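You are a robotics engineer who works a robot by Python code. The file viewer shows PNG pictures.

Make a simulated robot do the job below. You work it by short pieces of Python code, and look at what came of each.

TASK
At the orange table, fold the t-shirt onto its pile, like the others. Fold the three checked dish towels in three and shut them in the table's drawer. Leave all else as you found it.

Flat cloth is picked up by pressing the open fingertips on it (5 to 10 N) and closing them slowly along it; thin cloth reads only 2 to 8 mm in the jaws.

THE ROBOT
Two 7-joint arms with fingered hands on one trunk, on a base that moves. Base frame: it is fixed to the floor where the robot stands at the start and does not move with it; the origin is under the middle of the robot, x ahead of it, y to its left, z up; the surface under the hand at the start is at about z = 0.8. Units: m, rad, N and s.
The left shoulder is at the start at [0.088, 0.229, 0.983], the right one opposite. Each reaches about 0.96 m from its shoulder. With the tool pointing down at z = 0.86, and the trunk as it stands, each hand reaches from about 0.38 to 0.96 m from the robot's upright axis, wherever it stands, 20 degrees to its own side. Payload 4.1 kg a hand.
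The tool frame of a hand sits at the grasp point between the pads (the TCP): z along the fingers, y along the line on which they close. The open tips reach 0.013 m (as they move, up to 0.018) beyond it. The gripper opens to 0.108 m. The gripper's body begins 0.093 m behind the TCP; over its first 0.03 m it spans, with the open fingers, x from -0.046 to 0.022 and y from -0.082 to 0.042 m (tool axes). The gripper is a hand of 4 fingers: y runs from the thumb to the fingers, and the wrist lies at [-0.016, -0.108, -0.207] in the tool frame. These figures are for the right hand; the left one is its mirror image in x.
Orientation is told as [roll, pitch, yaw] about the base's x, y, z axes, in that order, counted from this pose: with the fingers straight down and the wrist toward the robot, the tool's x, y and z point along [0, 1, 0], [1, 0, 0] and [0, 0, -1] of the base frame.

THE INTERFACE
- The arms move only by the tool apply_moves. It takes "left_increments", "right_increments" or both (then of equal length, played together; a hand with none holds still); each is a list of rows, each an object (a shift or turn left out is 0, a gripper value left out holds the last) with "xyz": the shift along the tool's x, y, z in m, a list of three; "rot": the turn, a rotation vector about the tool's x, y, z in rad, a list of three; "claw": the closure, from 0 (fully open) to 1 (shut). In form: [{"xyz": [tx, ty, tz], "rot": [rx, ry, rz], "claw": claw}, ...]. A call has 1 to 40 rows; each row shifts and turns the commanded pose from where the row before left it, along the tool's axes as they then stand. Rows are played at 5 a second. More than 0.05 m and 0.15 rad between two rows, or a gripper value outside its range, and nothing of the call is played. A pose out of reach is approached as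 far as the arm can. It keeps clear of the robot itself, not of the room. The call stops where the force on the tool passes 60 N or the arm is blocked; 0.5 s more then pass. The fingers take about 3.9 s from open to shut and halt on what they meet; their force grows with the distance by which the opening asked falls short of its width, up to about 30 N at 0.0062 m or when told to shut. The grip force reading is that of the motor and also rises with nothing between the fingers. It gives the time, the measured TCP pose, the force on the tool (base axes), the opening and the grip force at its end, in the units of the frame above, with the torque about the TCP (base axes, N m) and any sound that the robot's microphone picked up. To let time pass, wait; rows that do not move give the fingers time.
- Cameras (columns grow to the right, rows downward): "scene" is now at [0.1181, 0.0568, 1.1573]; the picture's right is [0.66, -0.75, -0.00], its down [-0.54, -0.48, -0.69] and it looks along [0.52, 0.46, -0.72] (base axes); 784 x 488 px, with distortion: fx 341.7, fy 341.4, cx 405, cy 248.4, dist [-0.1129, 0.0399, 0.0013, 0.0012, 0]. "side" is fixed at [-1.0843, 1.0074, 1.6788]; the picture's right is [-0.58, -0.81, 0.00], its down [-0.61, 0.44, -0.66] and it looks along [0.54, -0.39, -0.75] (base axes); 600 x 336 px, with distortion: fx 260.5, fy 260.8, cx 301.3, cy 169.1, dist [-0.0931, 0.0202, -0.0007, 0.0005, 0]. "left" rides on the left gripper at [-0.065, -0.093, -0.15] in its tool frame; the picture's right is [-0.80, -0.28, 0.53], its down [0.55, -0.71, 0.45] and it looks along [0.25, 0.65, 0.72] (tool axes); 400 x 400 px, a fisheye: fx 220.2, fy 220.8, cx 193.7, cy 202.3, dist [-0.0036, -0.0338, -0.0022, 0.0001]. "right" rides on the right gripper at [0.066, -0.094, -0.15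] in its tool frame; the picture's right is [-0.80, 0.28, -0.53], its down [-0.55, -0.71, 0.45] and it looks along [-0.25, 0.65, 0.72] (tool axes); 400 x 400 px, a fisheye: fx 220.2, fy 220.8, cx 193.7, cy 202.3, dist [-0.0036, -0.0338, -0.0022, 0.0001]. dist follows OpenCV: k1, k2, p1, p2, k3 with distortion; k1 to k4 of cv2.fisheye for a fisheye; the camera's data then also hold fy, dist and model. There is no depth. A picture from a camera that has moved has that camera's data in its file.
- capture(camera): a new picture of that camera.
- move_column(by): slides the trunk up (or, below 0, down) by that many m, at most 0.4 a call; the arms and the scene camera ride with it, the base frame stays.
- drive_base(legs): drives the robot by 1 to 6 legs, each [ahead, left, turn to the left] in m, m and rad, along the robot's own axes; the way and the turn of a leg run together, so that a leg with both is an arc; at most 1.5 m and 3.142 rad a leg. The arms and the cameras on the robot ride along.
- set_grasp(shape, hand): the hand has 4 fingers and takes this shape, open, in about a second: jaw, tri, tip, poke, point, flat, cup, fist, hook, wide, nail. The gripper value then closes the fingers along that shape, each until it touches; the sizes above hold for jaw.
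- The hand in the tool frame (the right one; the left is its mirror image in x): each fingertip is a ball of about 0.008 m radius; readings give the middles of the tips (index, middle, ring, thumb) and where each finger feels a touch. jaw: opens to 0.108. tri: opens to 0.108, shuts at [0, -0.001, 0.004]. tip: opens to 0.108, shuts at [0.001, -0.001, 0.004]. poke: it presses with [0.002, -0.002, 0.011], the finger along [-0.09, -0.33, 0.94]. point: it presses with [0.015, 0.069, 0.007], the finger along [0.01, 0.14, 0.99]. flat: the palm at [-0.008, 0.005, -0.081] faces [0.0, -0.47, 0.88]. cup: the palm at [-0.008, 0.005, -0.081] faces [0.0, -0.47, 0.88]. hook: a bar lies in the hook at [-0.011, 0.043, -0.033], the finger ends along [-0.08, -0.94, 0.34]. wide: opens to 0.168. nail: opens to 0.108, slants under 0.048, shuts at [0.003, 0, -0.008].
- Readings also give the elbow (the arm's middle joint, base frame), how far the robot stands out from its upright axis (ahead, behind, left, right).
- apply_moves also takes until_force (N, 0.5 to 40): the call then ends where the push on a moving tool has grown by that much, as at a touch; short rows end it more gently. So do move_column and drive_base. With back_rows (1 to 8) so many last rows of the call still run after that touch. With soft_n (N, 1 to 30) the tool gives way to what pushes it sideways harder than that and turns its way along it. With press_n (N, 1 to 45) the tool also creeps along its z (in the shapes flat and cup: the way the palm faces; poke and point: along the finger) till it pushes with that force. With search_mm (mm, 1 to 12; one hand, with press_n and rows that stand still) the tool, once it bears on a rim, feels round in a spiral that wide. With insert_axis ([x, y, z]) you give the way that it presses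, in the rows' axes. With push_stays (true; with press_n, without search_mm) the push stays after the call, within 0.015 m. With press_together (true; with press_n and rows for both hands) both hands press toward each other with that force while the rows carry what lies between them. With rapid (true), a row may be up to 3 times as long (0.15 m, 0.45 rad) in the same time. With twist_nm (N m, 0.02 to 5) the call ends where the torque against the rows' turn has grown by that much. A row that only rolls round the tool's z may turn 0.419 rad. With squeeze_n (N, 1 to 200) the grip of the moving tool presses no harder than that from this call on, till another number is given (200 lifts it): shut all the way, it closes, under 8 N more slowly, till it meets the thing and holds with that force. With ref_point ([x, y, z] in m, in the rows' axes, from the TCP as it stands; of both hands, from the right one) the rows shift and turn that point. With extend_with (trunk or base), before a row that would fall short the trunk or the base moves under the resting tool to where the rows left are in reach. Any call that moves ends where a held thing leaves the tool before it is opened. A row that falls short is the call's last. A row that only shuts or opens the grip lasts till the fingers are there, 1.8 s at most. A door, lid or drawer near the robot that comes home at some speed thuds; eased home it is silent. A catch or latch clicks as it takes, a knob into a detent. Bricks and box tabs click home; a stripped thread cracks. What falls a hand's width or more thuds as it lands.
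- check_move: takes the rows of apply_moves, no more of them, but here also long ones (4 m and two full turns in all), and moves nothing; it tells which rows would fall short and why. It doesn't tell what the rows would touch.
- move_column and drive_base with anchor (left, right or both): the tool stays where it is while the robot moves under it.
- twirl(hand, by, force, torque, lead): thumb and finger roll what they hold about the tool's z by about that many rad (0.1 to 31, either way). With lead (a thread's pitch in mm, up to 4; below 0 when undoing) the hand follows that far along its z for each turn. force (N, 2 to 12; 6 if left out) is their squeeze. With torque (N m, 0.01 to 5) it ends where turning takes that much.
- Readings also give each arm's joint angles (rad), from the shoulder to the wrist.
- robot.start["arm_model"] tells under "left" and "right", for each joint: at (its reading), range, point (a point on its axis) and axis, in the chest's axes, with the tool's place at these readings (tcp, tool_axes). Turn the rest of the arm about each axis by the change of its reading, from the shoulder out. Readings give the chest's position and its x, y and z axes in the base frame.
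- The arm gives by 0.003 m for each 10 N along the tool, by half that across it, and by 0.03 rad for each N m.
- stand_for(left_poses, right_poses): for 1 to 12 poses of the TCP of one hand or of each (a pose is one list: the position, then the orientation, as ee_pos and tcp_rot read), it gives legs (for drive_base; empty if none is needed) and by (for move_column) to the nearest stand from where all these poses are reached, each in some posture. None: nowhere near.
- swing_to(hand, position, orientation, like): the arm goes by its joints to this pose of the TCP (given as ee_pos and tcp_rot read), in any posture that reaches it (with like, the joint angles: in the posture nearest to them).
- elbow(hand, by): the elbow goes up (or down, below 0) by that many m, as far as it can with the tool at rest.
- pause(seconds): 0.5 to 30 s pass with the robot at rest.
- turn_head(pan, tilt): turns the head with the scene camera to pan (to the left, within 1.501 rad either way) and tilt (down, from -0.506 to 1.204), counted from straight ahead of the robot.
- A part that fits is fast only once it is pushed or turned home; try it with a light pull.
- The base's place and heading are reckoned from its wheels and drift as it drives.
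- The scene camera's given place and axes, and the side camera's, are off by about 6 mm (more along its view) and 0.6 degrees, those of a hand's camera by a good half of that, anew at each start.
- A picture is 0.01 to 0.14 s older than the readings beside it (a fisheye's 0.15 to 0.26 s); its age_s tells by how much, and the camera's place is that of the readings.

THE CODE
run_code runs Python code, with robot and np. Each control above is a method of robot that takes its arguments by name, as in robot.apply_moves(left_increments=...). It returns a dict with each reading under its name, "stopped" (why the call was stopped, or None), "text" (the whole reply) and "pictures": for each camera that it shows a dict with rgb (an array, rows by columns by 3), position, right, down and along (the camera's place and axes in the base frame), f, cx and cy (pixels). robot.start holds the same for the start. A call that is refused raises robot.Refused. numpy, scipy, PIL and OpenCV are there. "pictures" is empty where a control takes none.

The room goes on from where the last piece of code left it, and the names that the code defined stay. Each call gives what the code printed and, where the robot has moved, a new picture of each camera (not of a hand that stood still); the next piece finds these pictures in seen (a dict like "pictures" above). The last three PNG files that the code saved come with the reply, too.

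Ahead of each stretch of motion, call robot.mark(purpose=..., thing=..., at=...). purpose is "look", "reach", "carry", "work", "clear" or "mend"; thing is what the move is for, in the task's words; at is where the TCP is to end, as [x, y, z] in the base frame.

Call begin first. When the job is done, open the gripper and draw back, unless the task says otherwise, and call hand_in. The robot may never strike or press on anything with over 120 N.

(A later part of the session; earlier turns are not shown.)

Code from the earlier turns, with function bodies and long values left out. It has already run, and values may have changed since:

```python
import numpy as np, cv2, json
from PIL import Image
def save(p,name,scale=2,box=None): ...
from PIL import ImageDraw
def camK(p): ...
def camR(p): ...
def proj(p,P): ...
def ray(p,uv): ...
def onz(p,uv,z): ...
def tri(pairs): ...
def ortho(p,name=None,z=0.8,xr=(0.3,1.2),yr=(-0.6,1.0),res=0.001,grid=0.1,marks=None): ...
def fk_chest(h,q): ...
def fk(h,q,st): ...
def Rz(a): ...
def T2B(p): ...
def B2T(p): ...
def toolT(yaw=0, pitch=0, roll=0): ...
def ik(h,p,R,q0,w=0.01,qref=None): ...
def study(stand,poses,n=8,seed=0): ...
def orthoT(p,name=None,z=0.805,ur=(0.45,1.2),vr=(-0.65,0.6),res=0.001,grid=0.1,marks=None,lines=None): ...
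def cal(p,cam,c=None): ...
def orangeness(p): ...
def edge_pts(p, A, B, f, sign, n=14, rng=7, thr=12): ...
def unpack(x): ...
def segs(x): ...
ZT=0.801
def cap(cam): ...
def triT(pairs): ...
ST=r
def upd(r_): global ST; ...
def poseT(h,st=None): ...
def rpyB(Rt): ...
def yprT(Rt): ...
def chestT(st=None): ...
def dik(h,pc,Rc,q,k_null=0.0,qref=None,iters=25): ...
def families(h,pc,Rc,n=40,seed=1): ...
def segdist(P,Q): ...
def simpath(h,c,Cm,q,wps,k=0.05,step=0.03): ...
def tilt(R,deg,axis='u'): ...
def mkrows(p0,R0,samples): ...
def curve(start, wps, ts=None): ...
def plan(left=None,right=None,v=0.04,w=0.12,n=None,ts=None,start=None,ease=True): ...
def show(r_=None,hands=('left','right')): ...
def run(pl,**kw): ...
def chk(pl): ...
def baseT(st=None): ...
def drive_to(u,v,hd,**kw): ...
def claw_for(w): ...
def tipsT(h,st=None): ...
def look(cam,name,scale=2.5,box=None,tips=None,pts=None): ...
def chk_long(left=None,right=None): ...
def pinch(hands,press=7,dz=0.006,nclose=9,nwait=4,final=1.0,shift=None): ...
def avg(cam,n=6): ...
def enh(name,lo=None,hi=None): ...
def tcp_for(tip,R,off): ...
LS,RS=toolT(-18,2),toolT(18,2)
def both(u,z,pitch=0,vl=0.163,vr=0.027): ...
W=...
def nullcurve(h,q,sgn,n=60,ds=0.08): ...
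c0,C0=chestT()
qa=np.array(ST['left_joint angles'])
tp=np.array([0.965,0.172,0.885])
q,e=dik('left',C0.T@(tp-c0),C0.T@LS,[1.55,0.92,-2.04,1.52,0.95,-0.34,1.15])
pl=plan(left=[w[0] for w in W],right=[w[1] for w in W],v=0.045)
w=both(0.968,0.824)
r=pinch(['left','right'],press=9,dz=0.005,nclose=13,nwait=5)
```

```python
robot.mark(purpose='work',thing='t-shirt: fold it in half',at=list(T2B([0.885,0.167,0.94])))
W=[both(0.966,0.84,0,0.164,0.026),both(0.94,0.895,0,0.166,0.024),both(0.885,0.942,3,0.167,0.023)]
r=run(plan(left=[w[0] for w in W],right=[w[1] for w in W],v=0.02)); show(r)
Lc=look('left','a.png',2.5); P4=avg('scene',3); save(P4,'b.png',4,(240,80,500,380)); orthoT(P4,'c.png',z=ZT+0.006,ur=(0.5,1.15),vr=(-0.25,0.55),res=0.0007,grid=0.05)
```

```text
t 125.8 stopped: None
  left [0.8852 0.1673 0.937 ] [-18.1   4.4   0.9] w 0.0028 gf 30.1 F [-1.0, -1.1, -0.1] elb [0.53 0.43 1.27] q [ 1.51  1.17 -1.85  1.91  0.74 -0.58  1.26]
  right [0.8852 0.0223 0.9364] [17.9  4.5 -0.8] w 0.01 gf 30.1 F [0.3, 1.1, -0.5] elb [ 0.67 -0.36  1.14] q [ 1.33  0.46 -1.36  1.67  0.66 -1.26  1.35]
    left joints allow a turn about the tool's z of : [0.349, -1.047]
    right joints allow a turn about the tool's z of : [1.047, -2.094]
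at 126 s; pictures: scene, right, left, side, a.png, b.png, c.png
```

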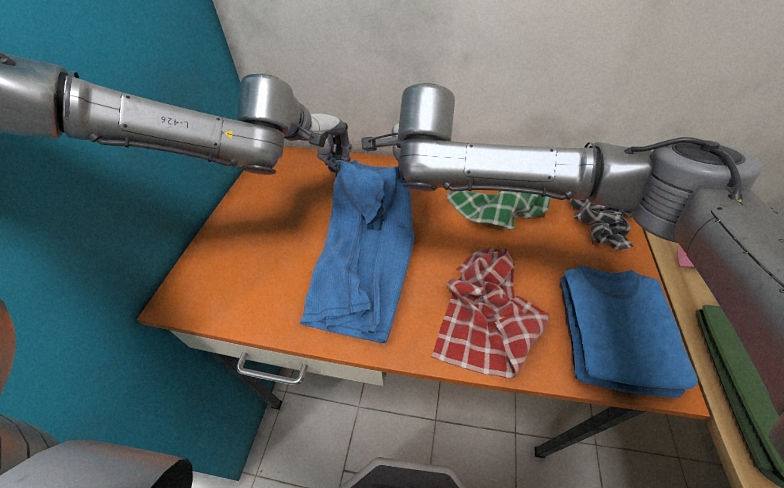

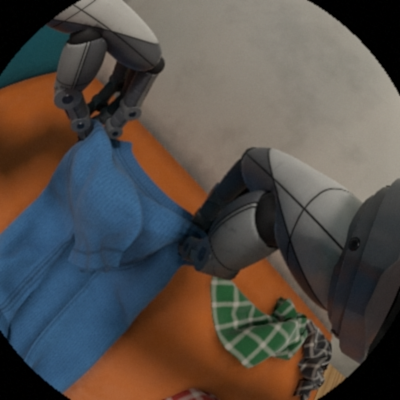

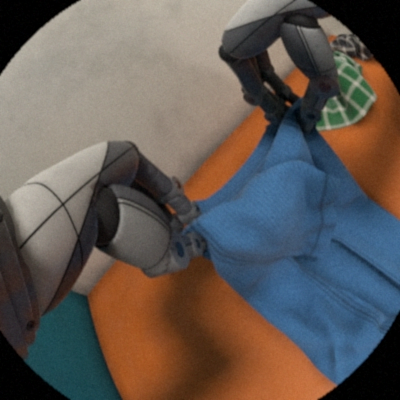

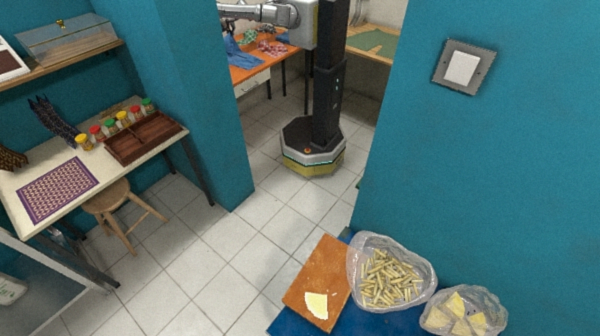

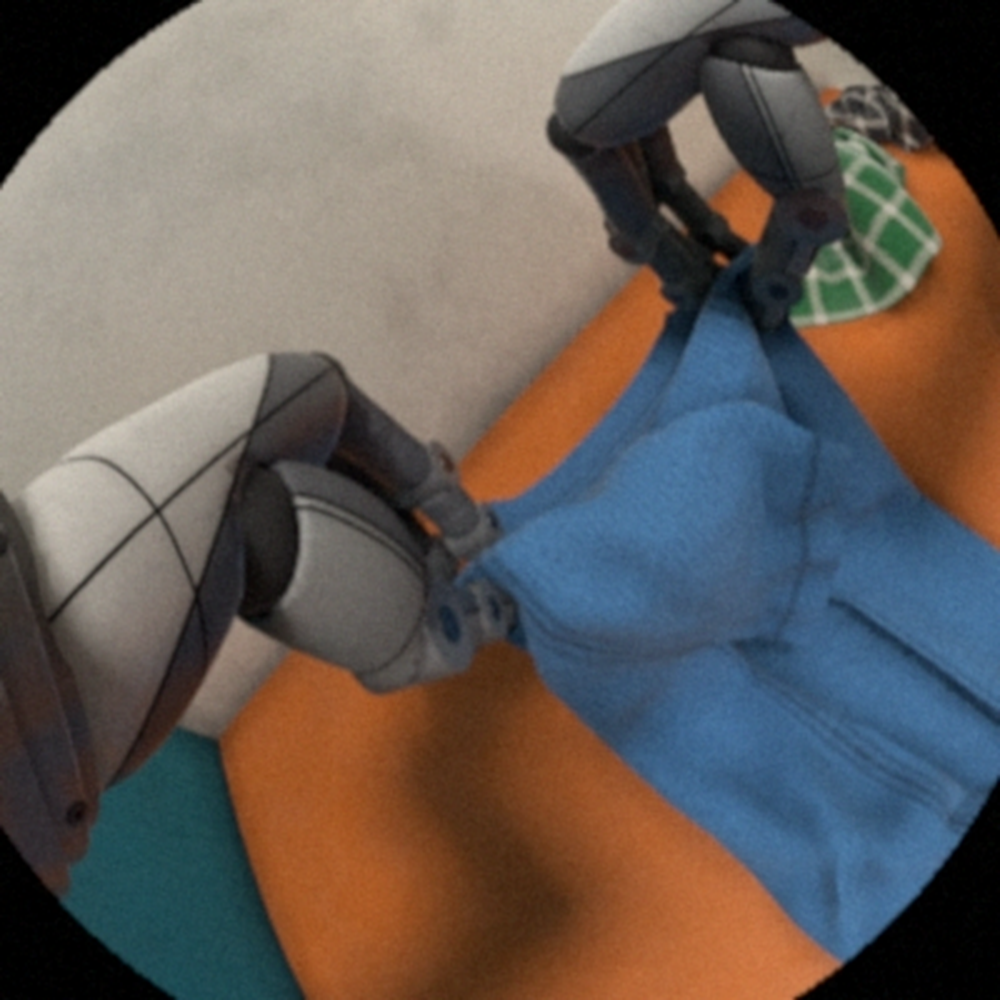

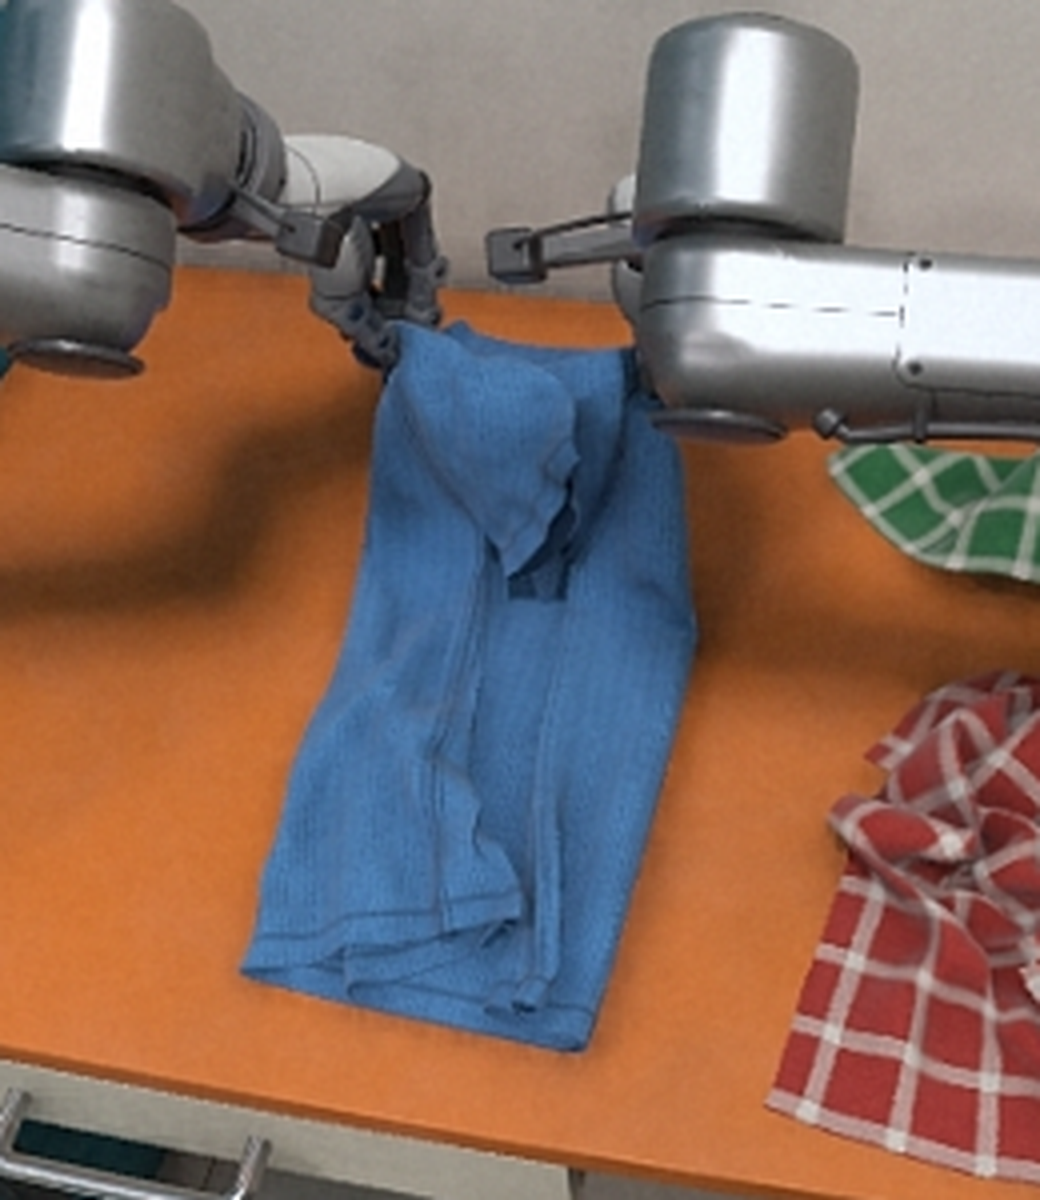

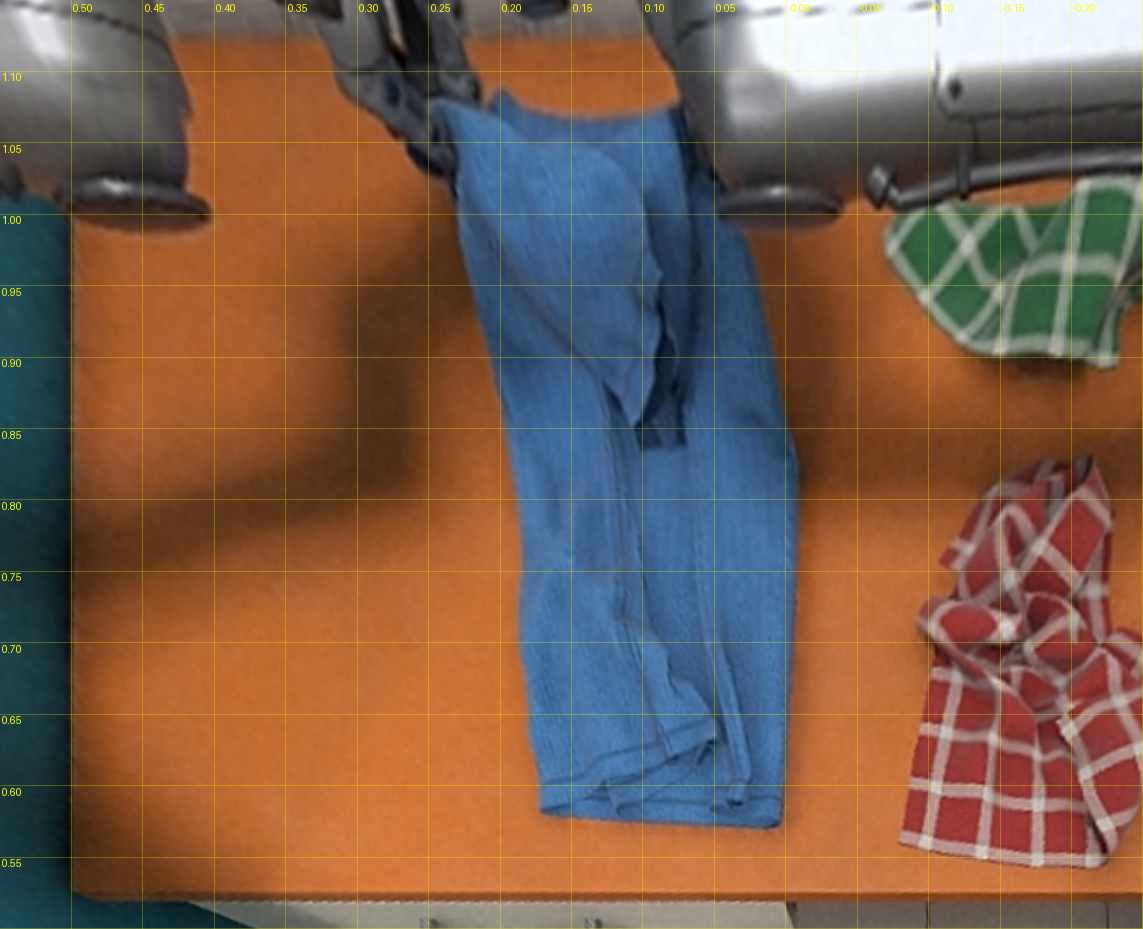

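```python
robot.mark(purpose='work',thing='t-shirt: fold it in half',at=list(T2B([0.668,0.165,0.845])))
r=drive_to(0.125,-0.125,2.6,anchor='both'); show(r); print(baseT())
(u0,v0),h0=baseT()
r=drive_to(u0-0.135,v0,h0); show(r); print(baseT())
P4=avg('scene',3); save(P4,'b.png',4,(240,60,500,330)); orthoT(P4,'c.png',z=ZT+0.006,ur=(0.5,1.15),vr=(-0.25,0.55),res=0.0007,grid=0.05)
```

```text
t 128.6 stopped: None
  left [0.8869 0.1689 0.9368] [-18.1   4.4   0.9] w 0.0028 gf 30.2 F [0.4, -1.8, 0.0] elb [0.49 0.37 1.28] q [ 1.58  1.08 -1.94  1.66  0.99 -0.42  1.05]
  right [0.8872 0.0236 0.9366] [17.9  4.5 -0.8] w 0.004 gf 30.2 F [-1.0, 3.6, -0.3] elb [ 0.61 -0.33  1.14] q [ 1.4   0.32 -1.36  1.34  0.74 -1.12  1.22]
(array([ 0.1286, -0.1218]), np.float64(2.3221987983433343))
t 130.5 stopped: None
  left [0.7539 0.1691 0.9361] [-18.1   4.4   0.8] w 0.0028 gf 29.4 F [-1.3, -1.3, 0.3] elb [0.36 0.37 1.28] q [ 1.58  1.08 -1.94  1.66  0.99 -0.42  1.05]
  right [0.7543 0.0239 0.9361] [17.9  4.4 -0.8] w 0.004 gf 29.9 F [-0.4, 2.4, -1.1] elb [ 0.47 -0.33  1.14] q [ 1.4   0.32 -1.36  1.34  0.74 -1.12  1.22]
(array([-0.0089, -0.1193]), np.float64(2.3221987983433343))
at 131 s; pictures: scene, right, left, side, b.png, c.png
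```

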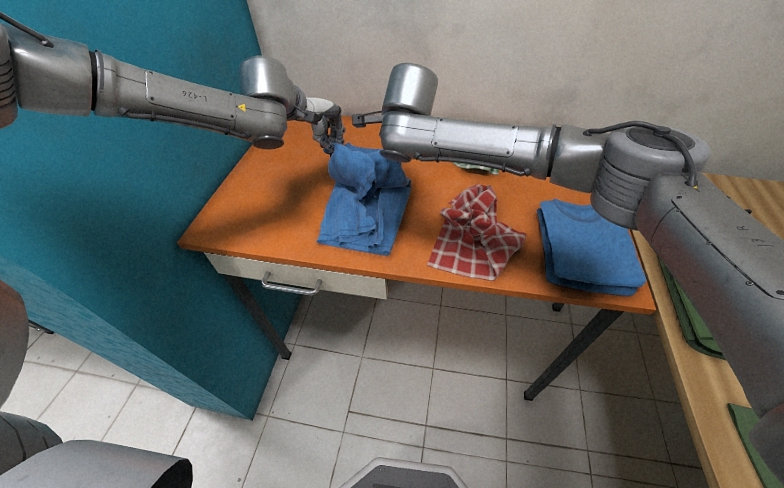

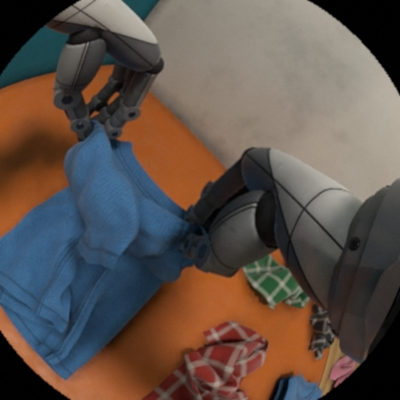

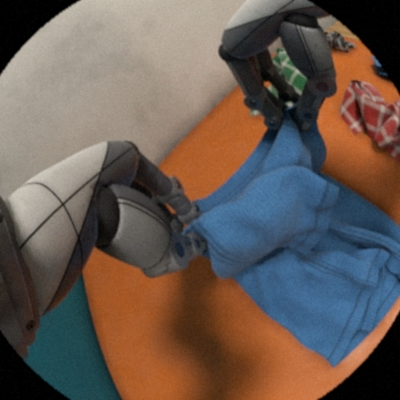

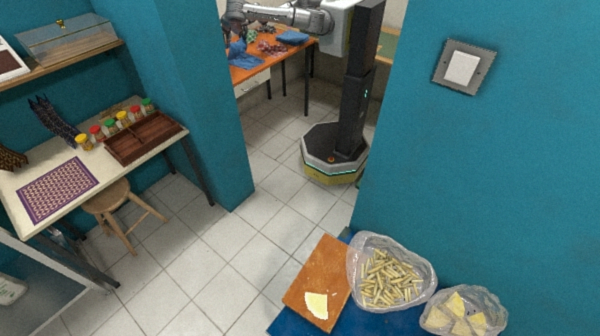

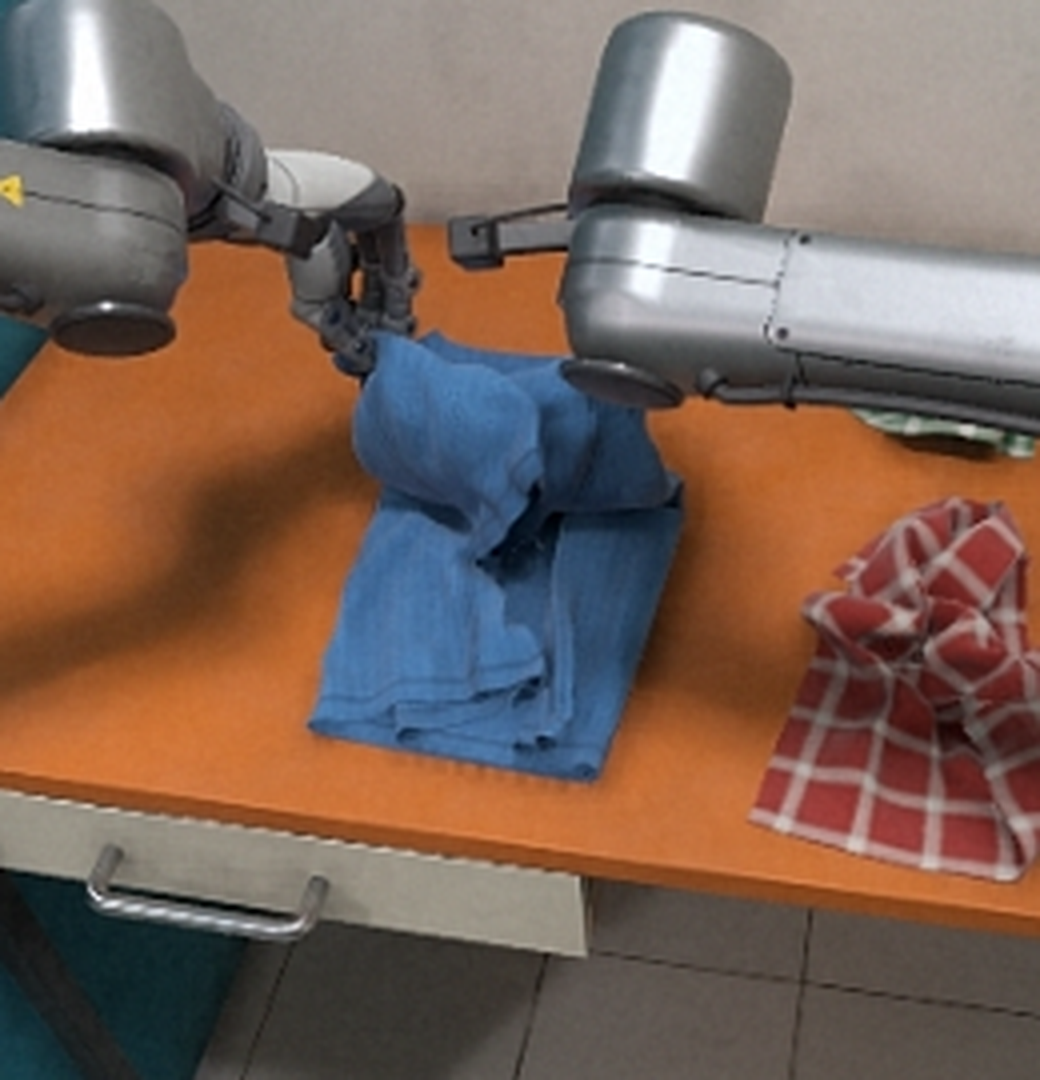

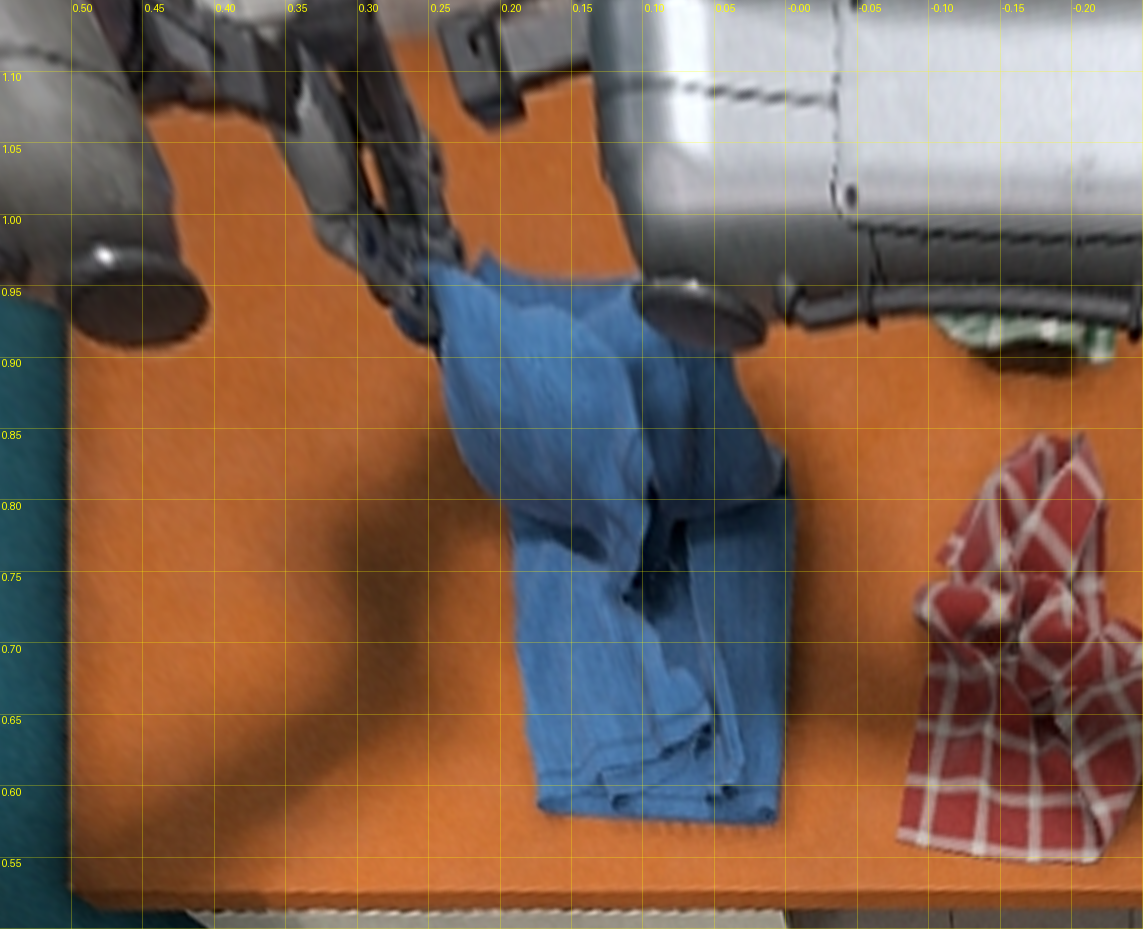

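```python
W=[both(0.70,0.895,25,0.168,0.022),both(0.662,0.848,45,0.166,0.021)]
pl=plan(left=[w[0] for w in W],right=[w[1] for w in W],v=0.02,w=0.08); chk(pl)
r=run(pl); show(r)
Lc=look('left','a.png',2.5); P4=avg('scene',3); save(P4,'b.png',5,(250,100,470,300)); orthoT(P4,'c.png',z=ZT+0.015,ur=(0.5,1.15),vr=(-0.25,0.55),res=0.0007,grid=0.05)
```

```text
13 rows: every row is in reach
t 135.0 stopped: None
  left [0.6613 0.1658 0.8487] [-25.3  44.4  17.7] w 0.0018 gf 29.9 F [-2.4, 2.2, -1.1] elb [0.2  0.43 1.02] q [ 0.48  1.03 -1.06  1.71 -1.   -0.6   1.94]
  right [0.6618 0.0206 0.8486] [ 25.8  44.4 -17.8] w 0.0028 gf 29.9 F [-2.2, 3.4, -0.5] elb [ 0.43 -0.35  1.02] q [ 1.08  0.27 -1.71  1.49 -0.44 -1.4   1.78]
    left joints allow a turn about the tool's z of : [0.524, -1.047]
    right joints allow a turn about the tool's z of : [1.047, -2.618]
at 135 s; pictures: scene, right, left, side, a.png, b.png, c.png
```

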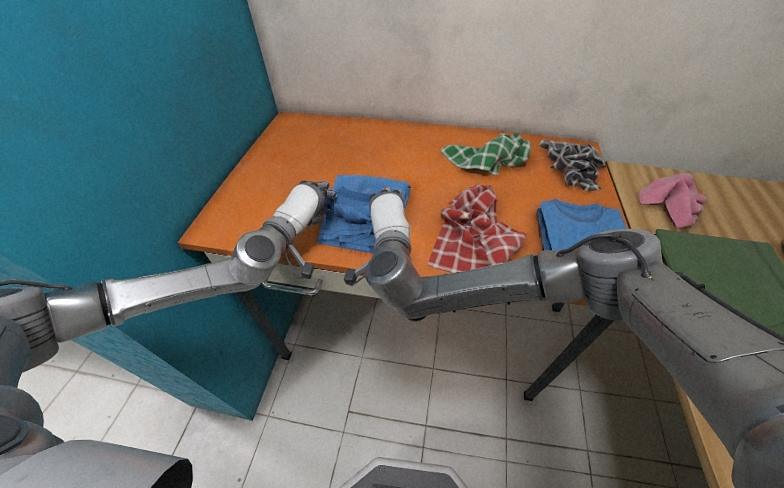

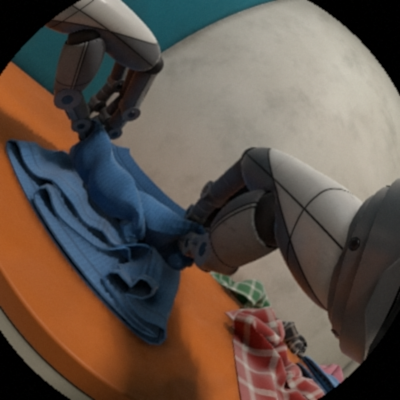

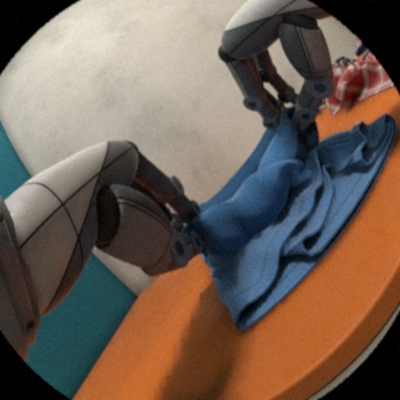

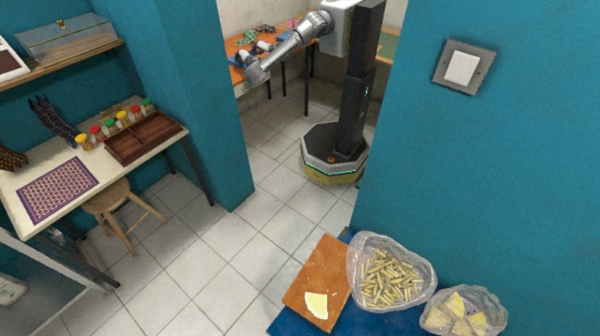

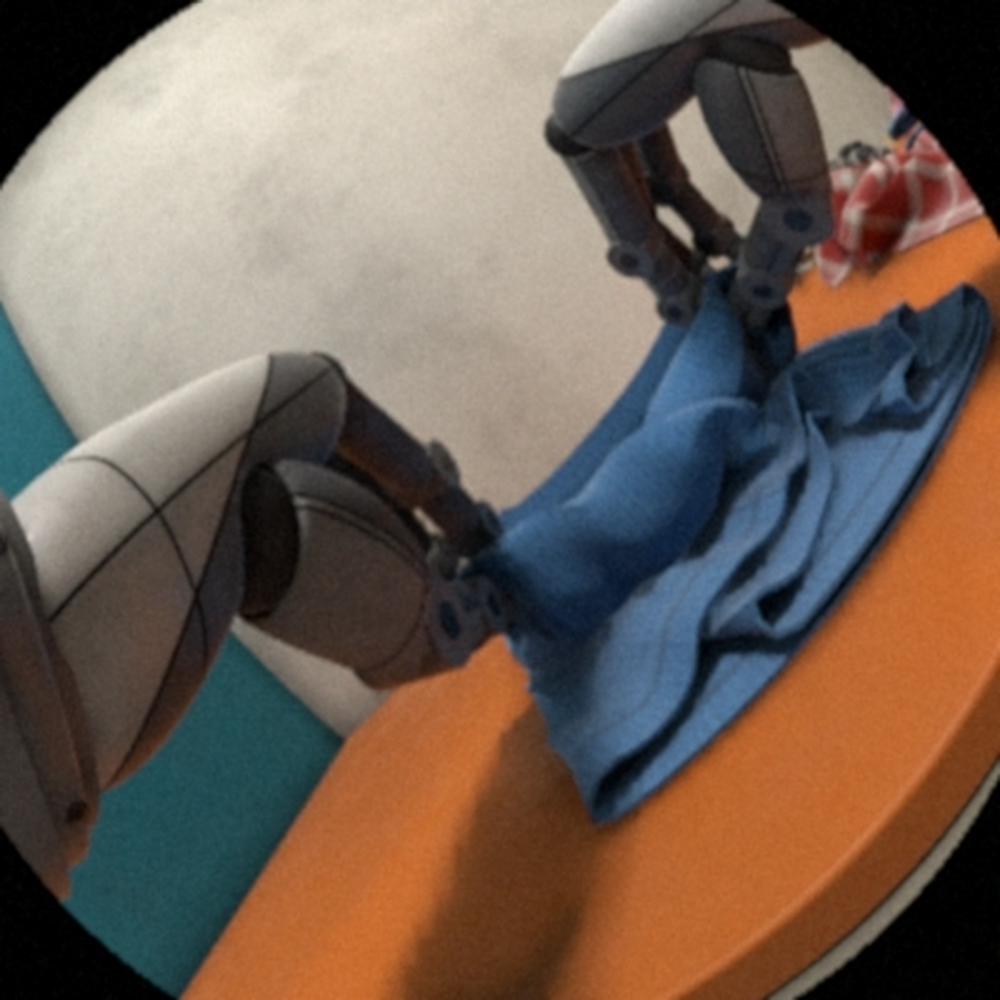

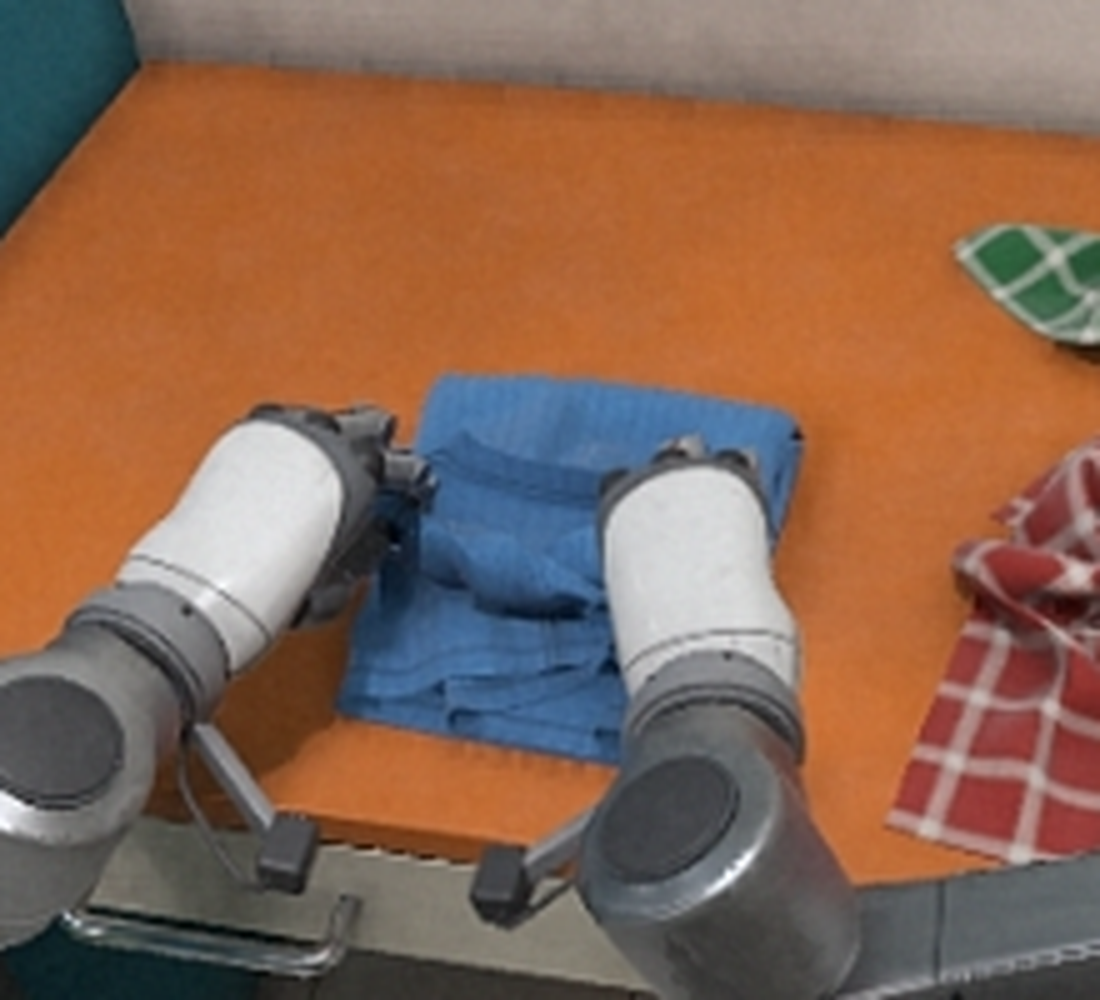

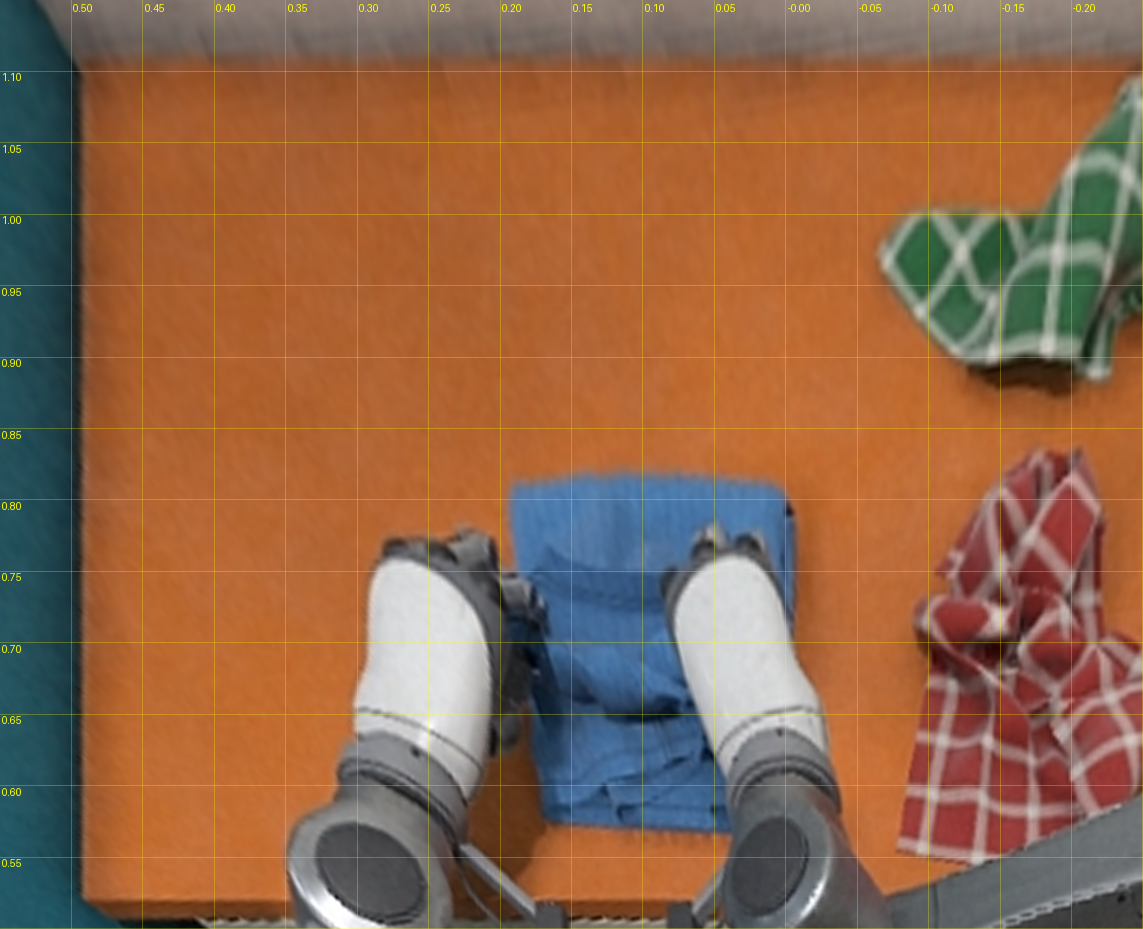

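```python
robot.mark(purpose='clear',thing='t-shirt',at=list(T2B([0.64,0.166,0.895])))
cl=claw_for(0.04)
W=[both(0.652,0.856,45,0.166,0.021),both(0.635,0.866,45,0.166,0.021),both(0.635,0.895,30,0.166,0.021)]
cs=[claw_for(0.028),cl,cl]
pl=plan(left=[w[0]+(c,) for w,c in zip(W,cs)],right=[w[1]+(c,) for w,c in zip(W,cs)],n=13,ts=[0,0.45,0.7,1],ease=False)
r=run(pl); show(r)
Lc=avg('left',3); save(Lc,'a.png',2.5); Rc=avg('right',3); save(Rc,'b.png',2.5); P4=avg('scene',3); save(P4,'c.png',5,(250,100,470,300))
```

```text
t 138.3 stopped: None
  left [0.6353 0.1653 0.8955] [-21.6  30.3  10.6] w 0.0392 gf 0.1 F [-2.5, 0.2, -0.4] elb [0.22 0.46 1.11] q [ 0.71  1.24 -1.26  2.01 -0.35 -0.67  1.59]
  right [0.6352 0.0207 0.8953] [ 20.7  30.3 -10.1] w 0.0408 gf 0.0 F [-0.4, 1.7, 0.1] elb [ 0.45 -0.37  1.05] q [ 1.14  0.34 -1.55  1.75 -0.09 -1.46  1.6 ]
    left joints allow a turn about the tool's z of : [5.411, -0.873]
    right joints allow a turn about the tool's z of : [1.047, -2.793]
at 138 s; pictures: scene, right, left, side, a.png, b.png, c.png
```

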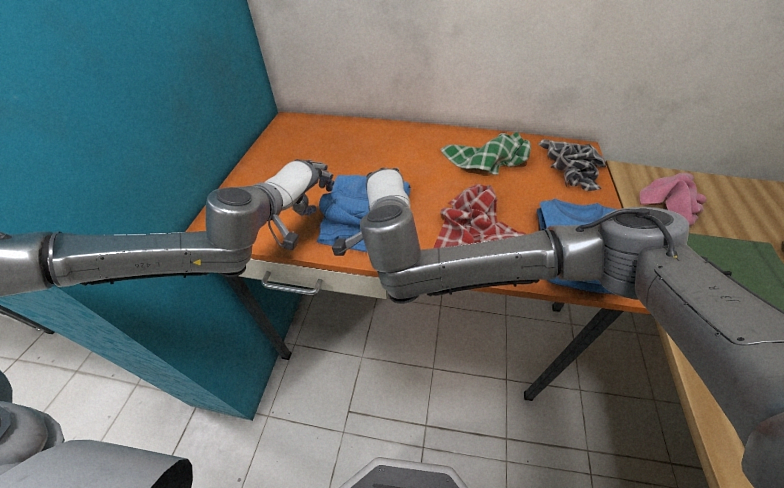

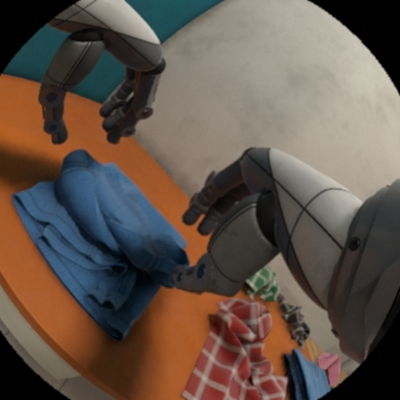

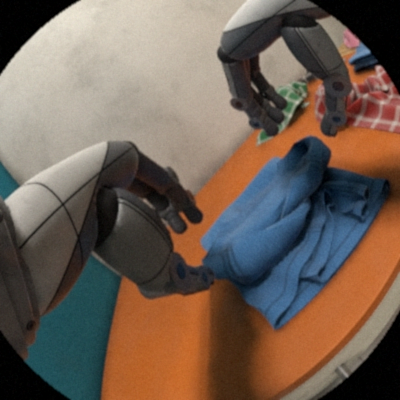

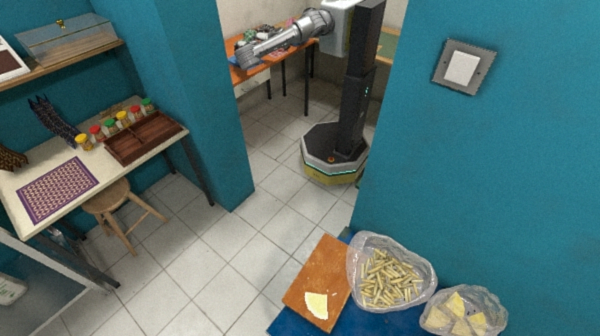

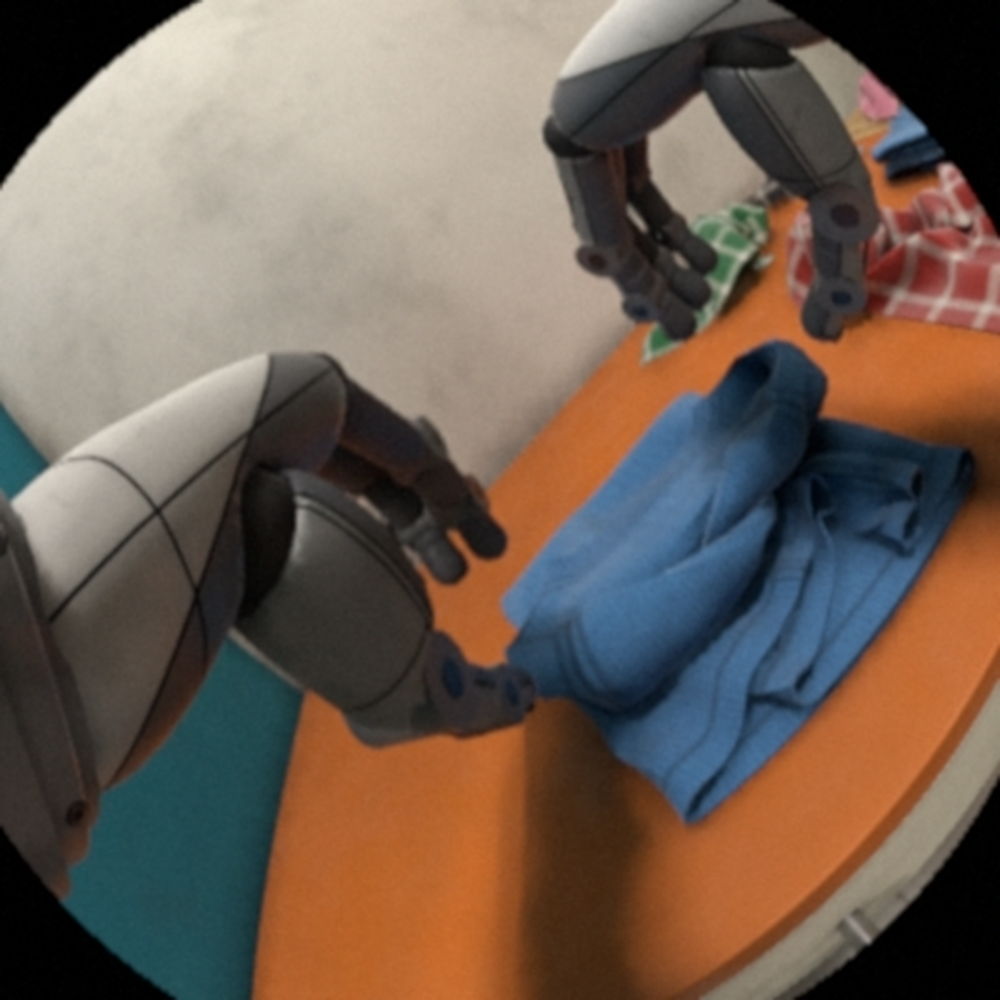

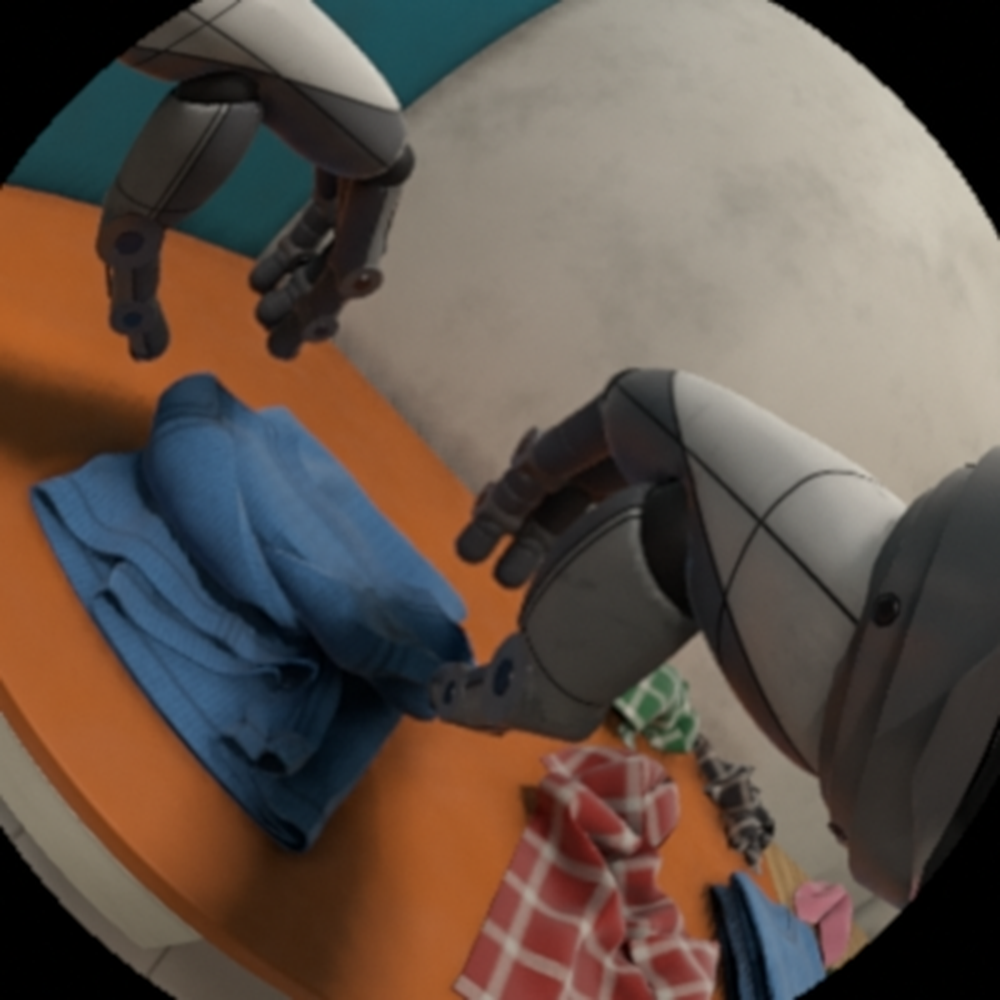

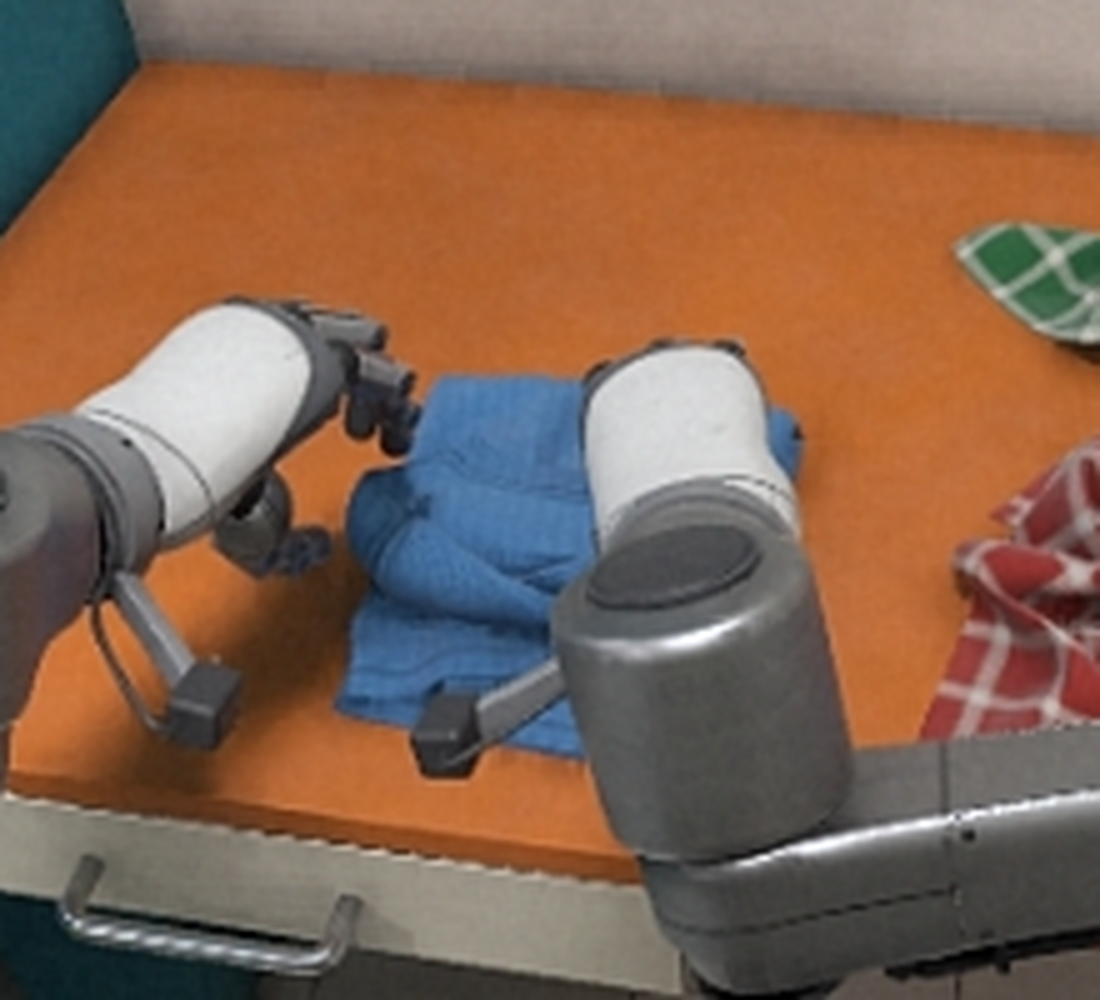

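```python
def zoom(p,name,box,scale,grid=10,e=True,pts=None):
    im=Image.fromarray(p['rgb']).crop(box); im=im.resize((int(im.width*scale),int(im.height*scale)),Image.BICUBIC); im.save(name)
    if e: enh(name)
    im=Image.open(name).convert('RGB'); D=ImageDraw.Draw(im,'RGBA')
    if grid:
        for x_ in range(int(np.ceil(box[0]/grid))*grid,box[2],grid):
            c_=(x_+.5-box[0])*scale; D.line([(c_,0),(c_,im.height)],fill=(255,255,0,45)); D.text((c_+2,2),str(x_),fill=(255,255,0,255))
        for y_ in range(int(np.ceil(box[1]/grid))*grid,box[3],grid):
            c_=(y_+.5-box[1])*scale; D.line([(0,c_),(im.width,c_)],fill=(255,255,0,45)); D.text((2,c_+1),str(y_),fill=(255,255,0,255))
    for a in (pts if pts is not None else []):
        u_,v_=proj(p,T2B(a))[0]; u_=(u_+.5-box[0])*scale; v_=(v_+.5-box[1])*scale; D.ellipse([u_-4,v_-4,u_+4,v_+4],outline=(255,0,255),width=2)
    im.save(name)
Lc=avg('left',10); Rc=avg('right',10); P4=avg('scene',10)
zoom(Lc,'a.png',(190,120,400,340),5); zoom(Rc,'b.png',(0,130,210,350),5); zoom(P4,'c.png',(305,160,420,260),10)
```

```text
at 138 s; pictures: a.png, b.png, c.png
```

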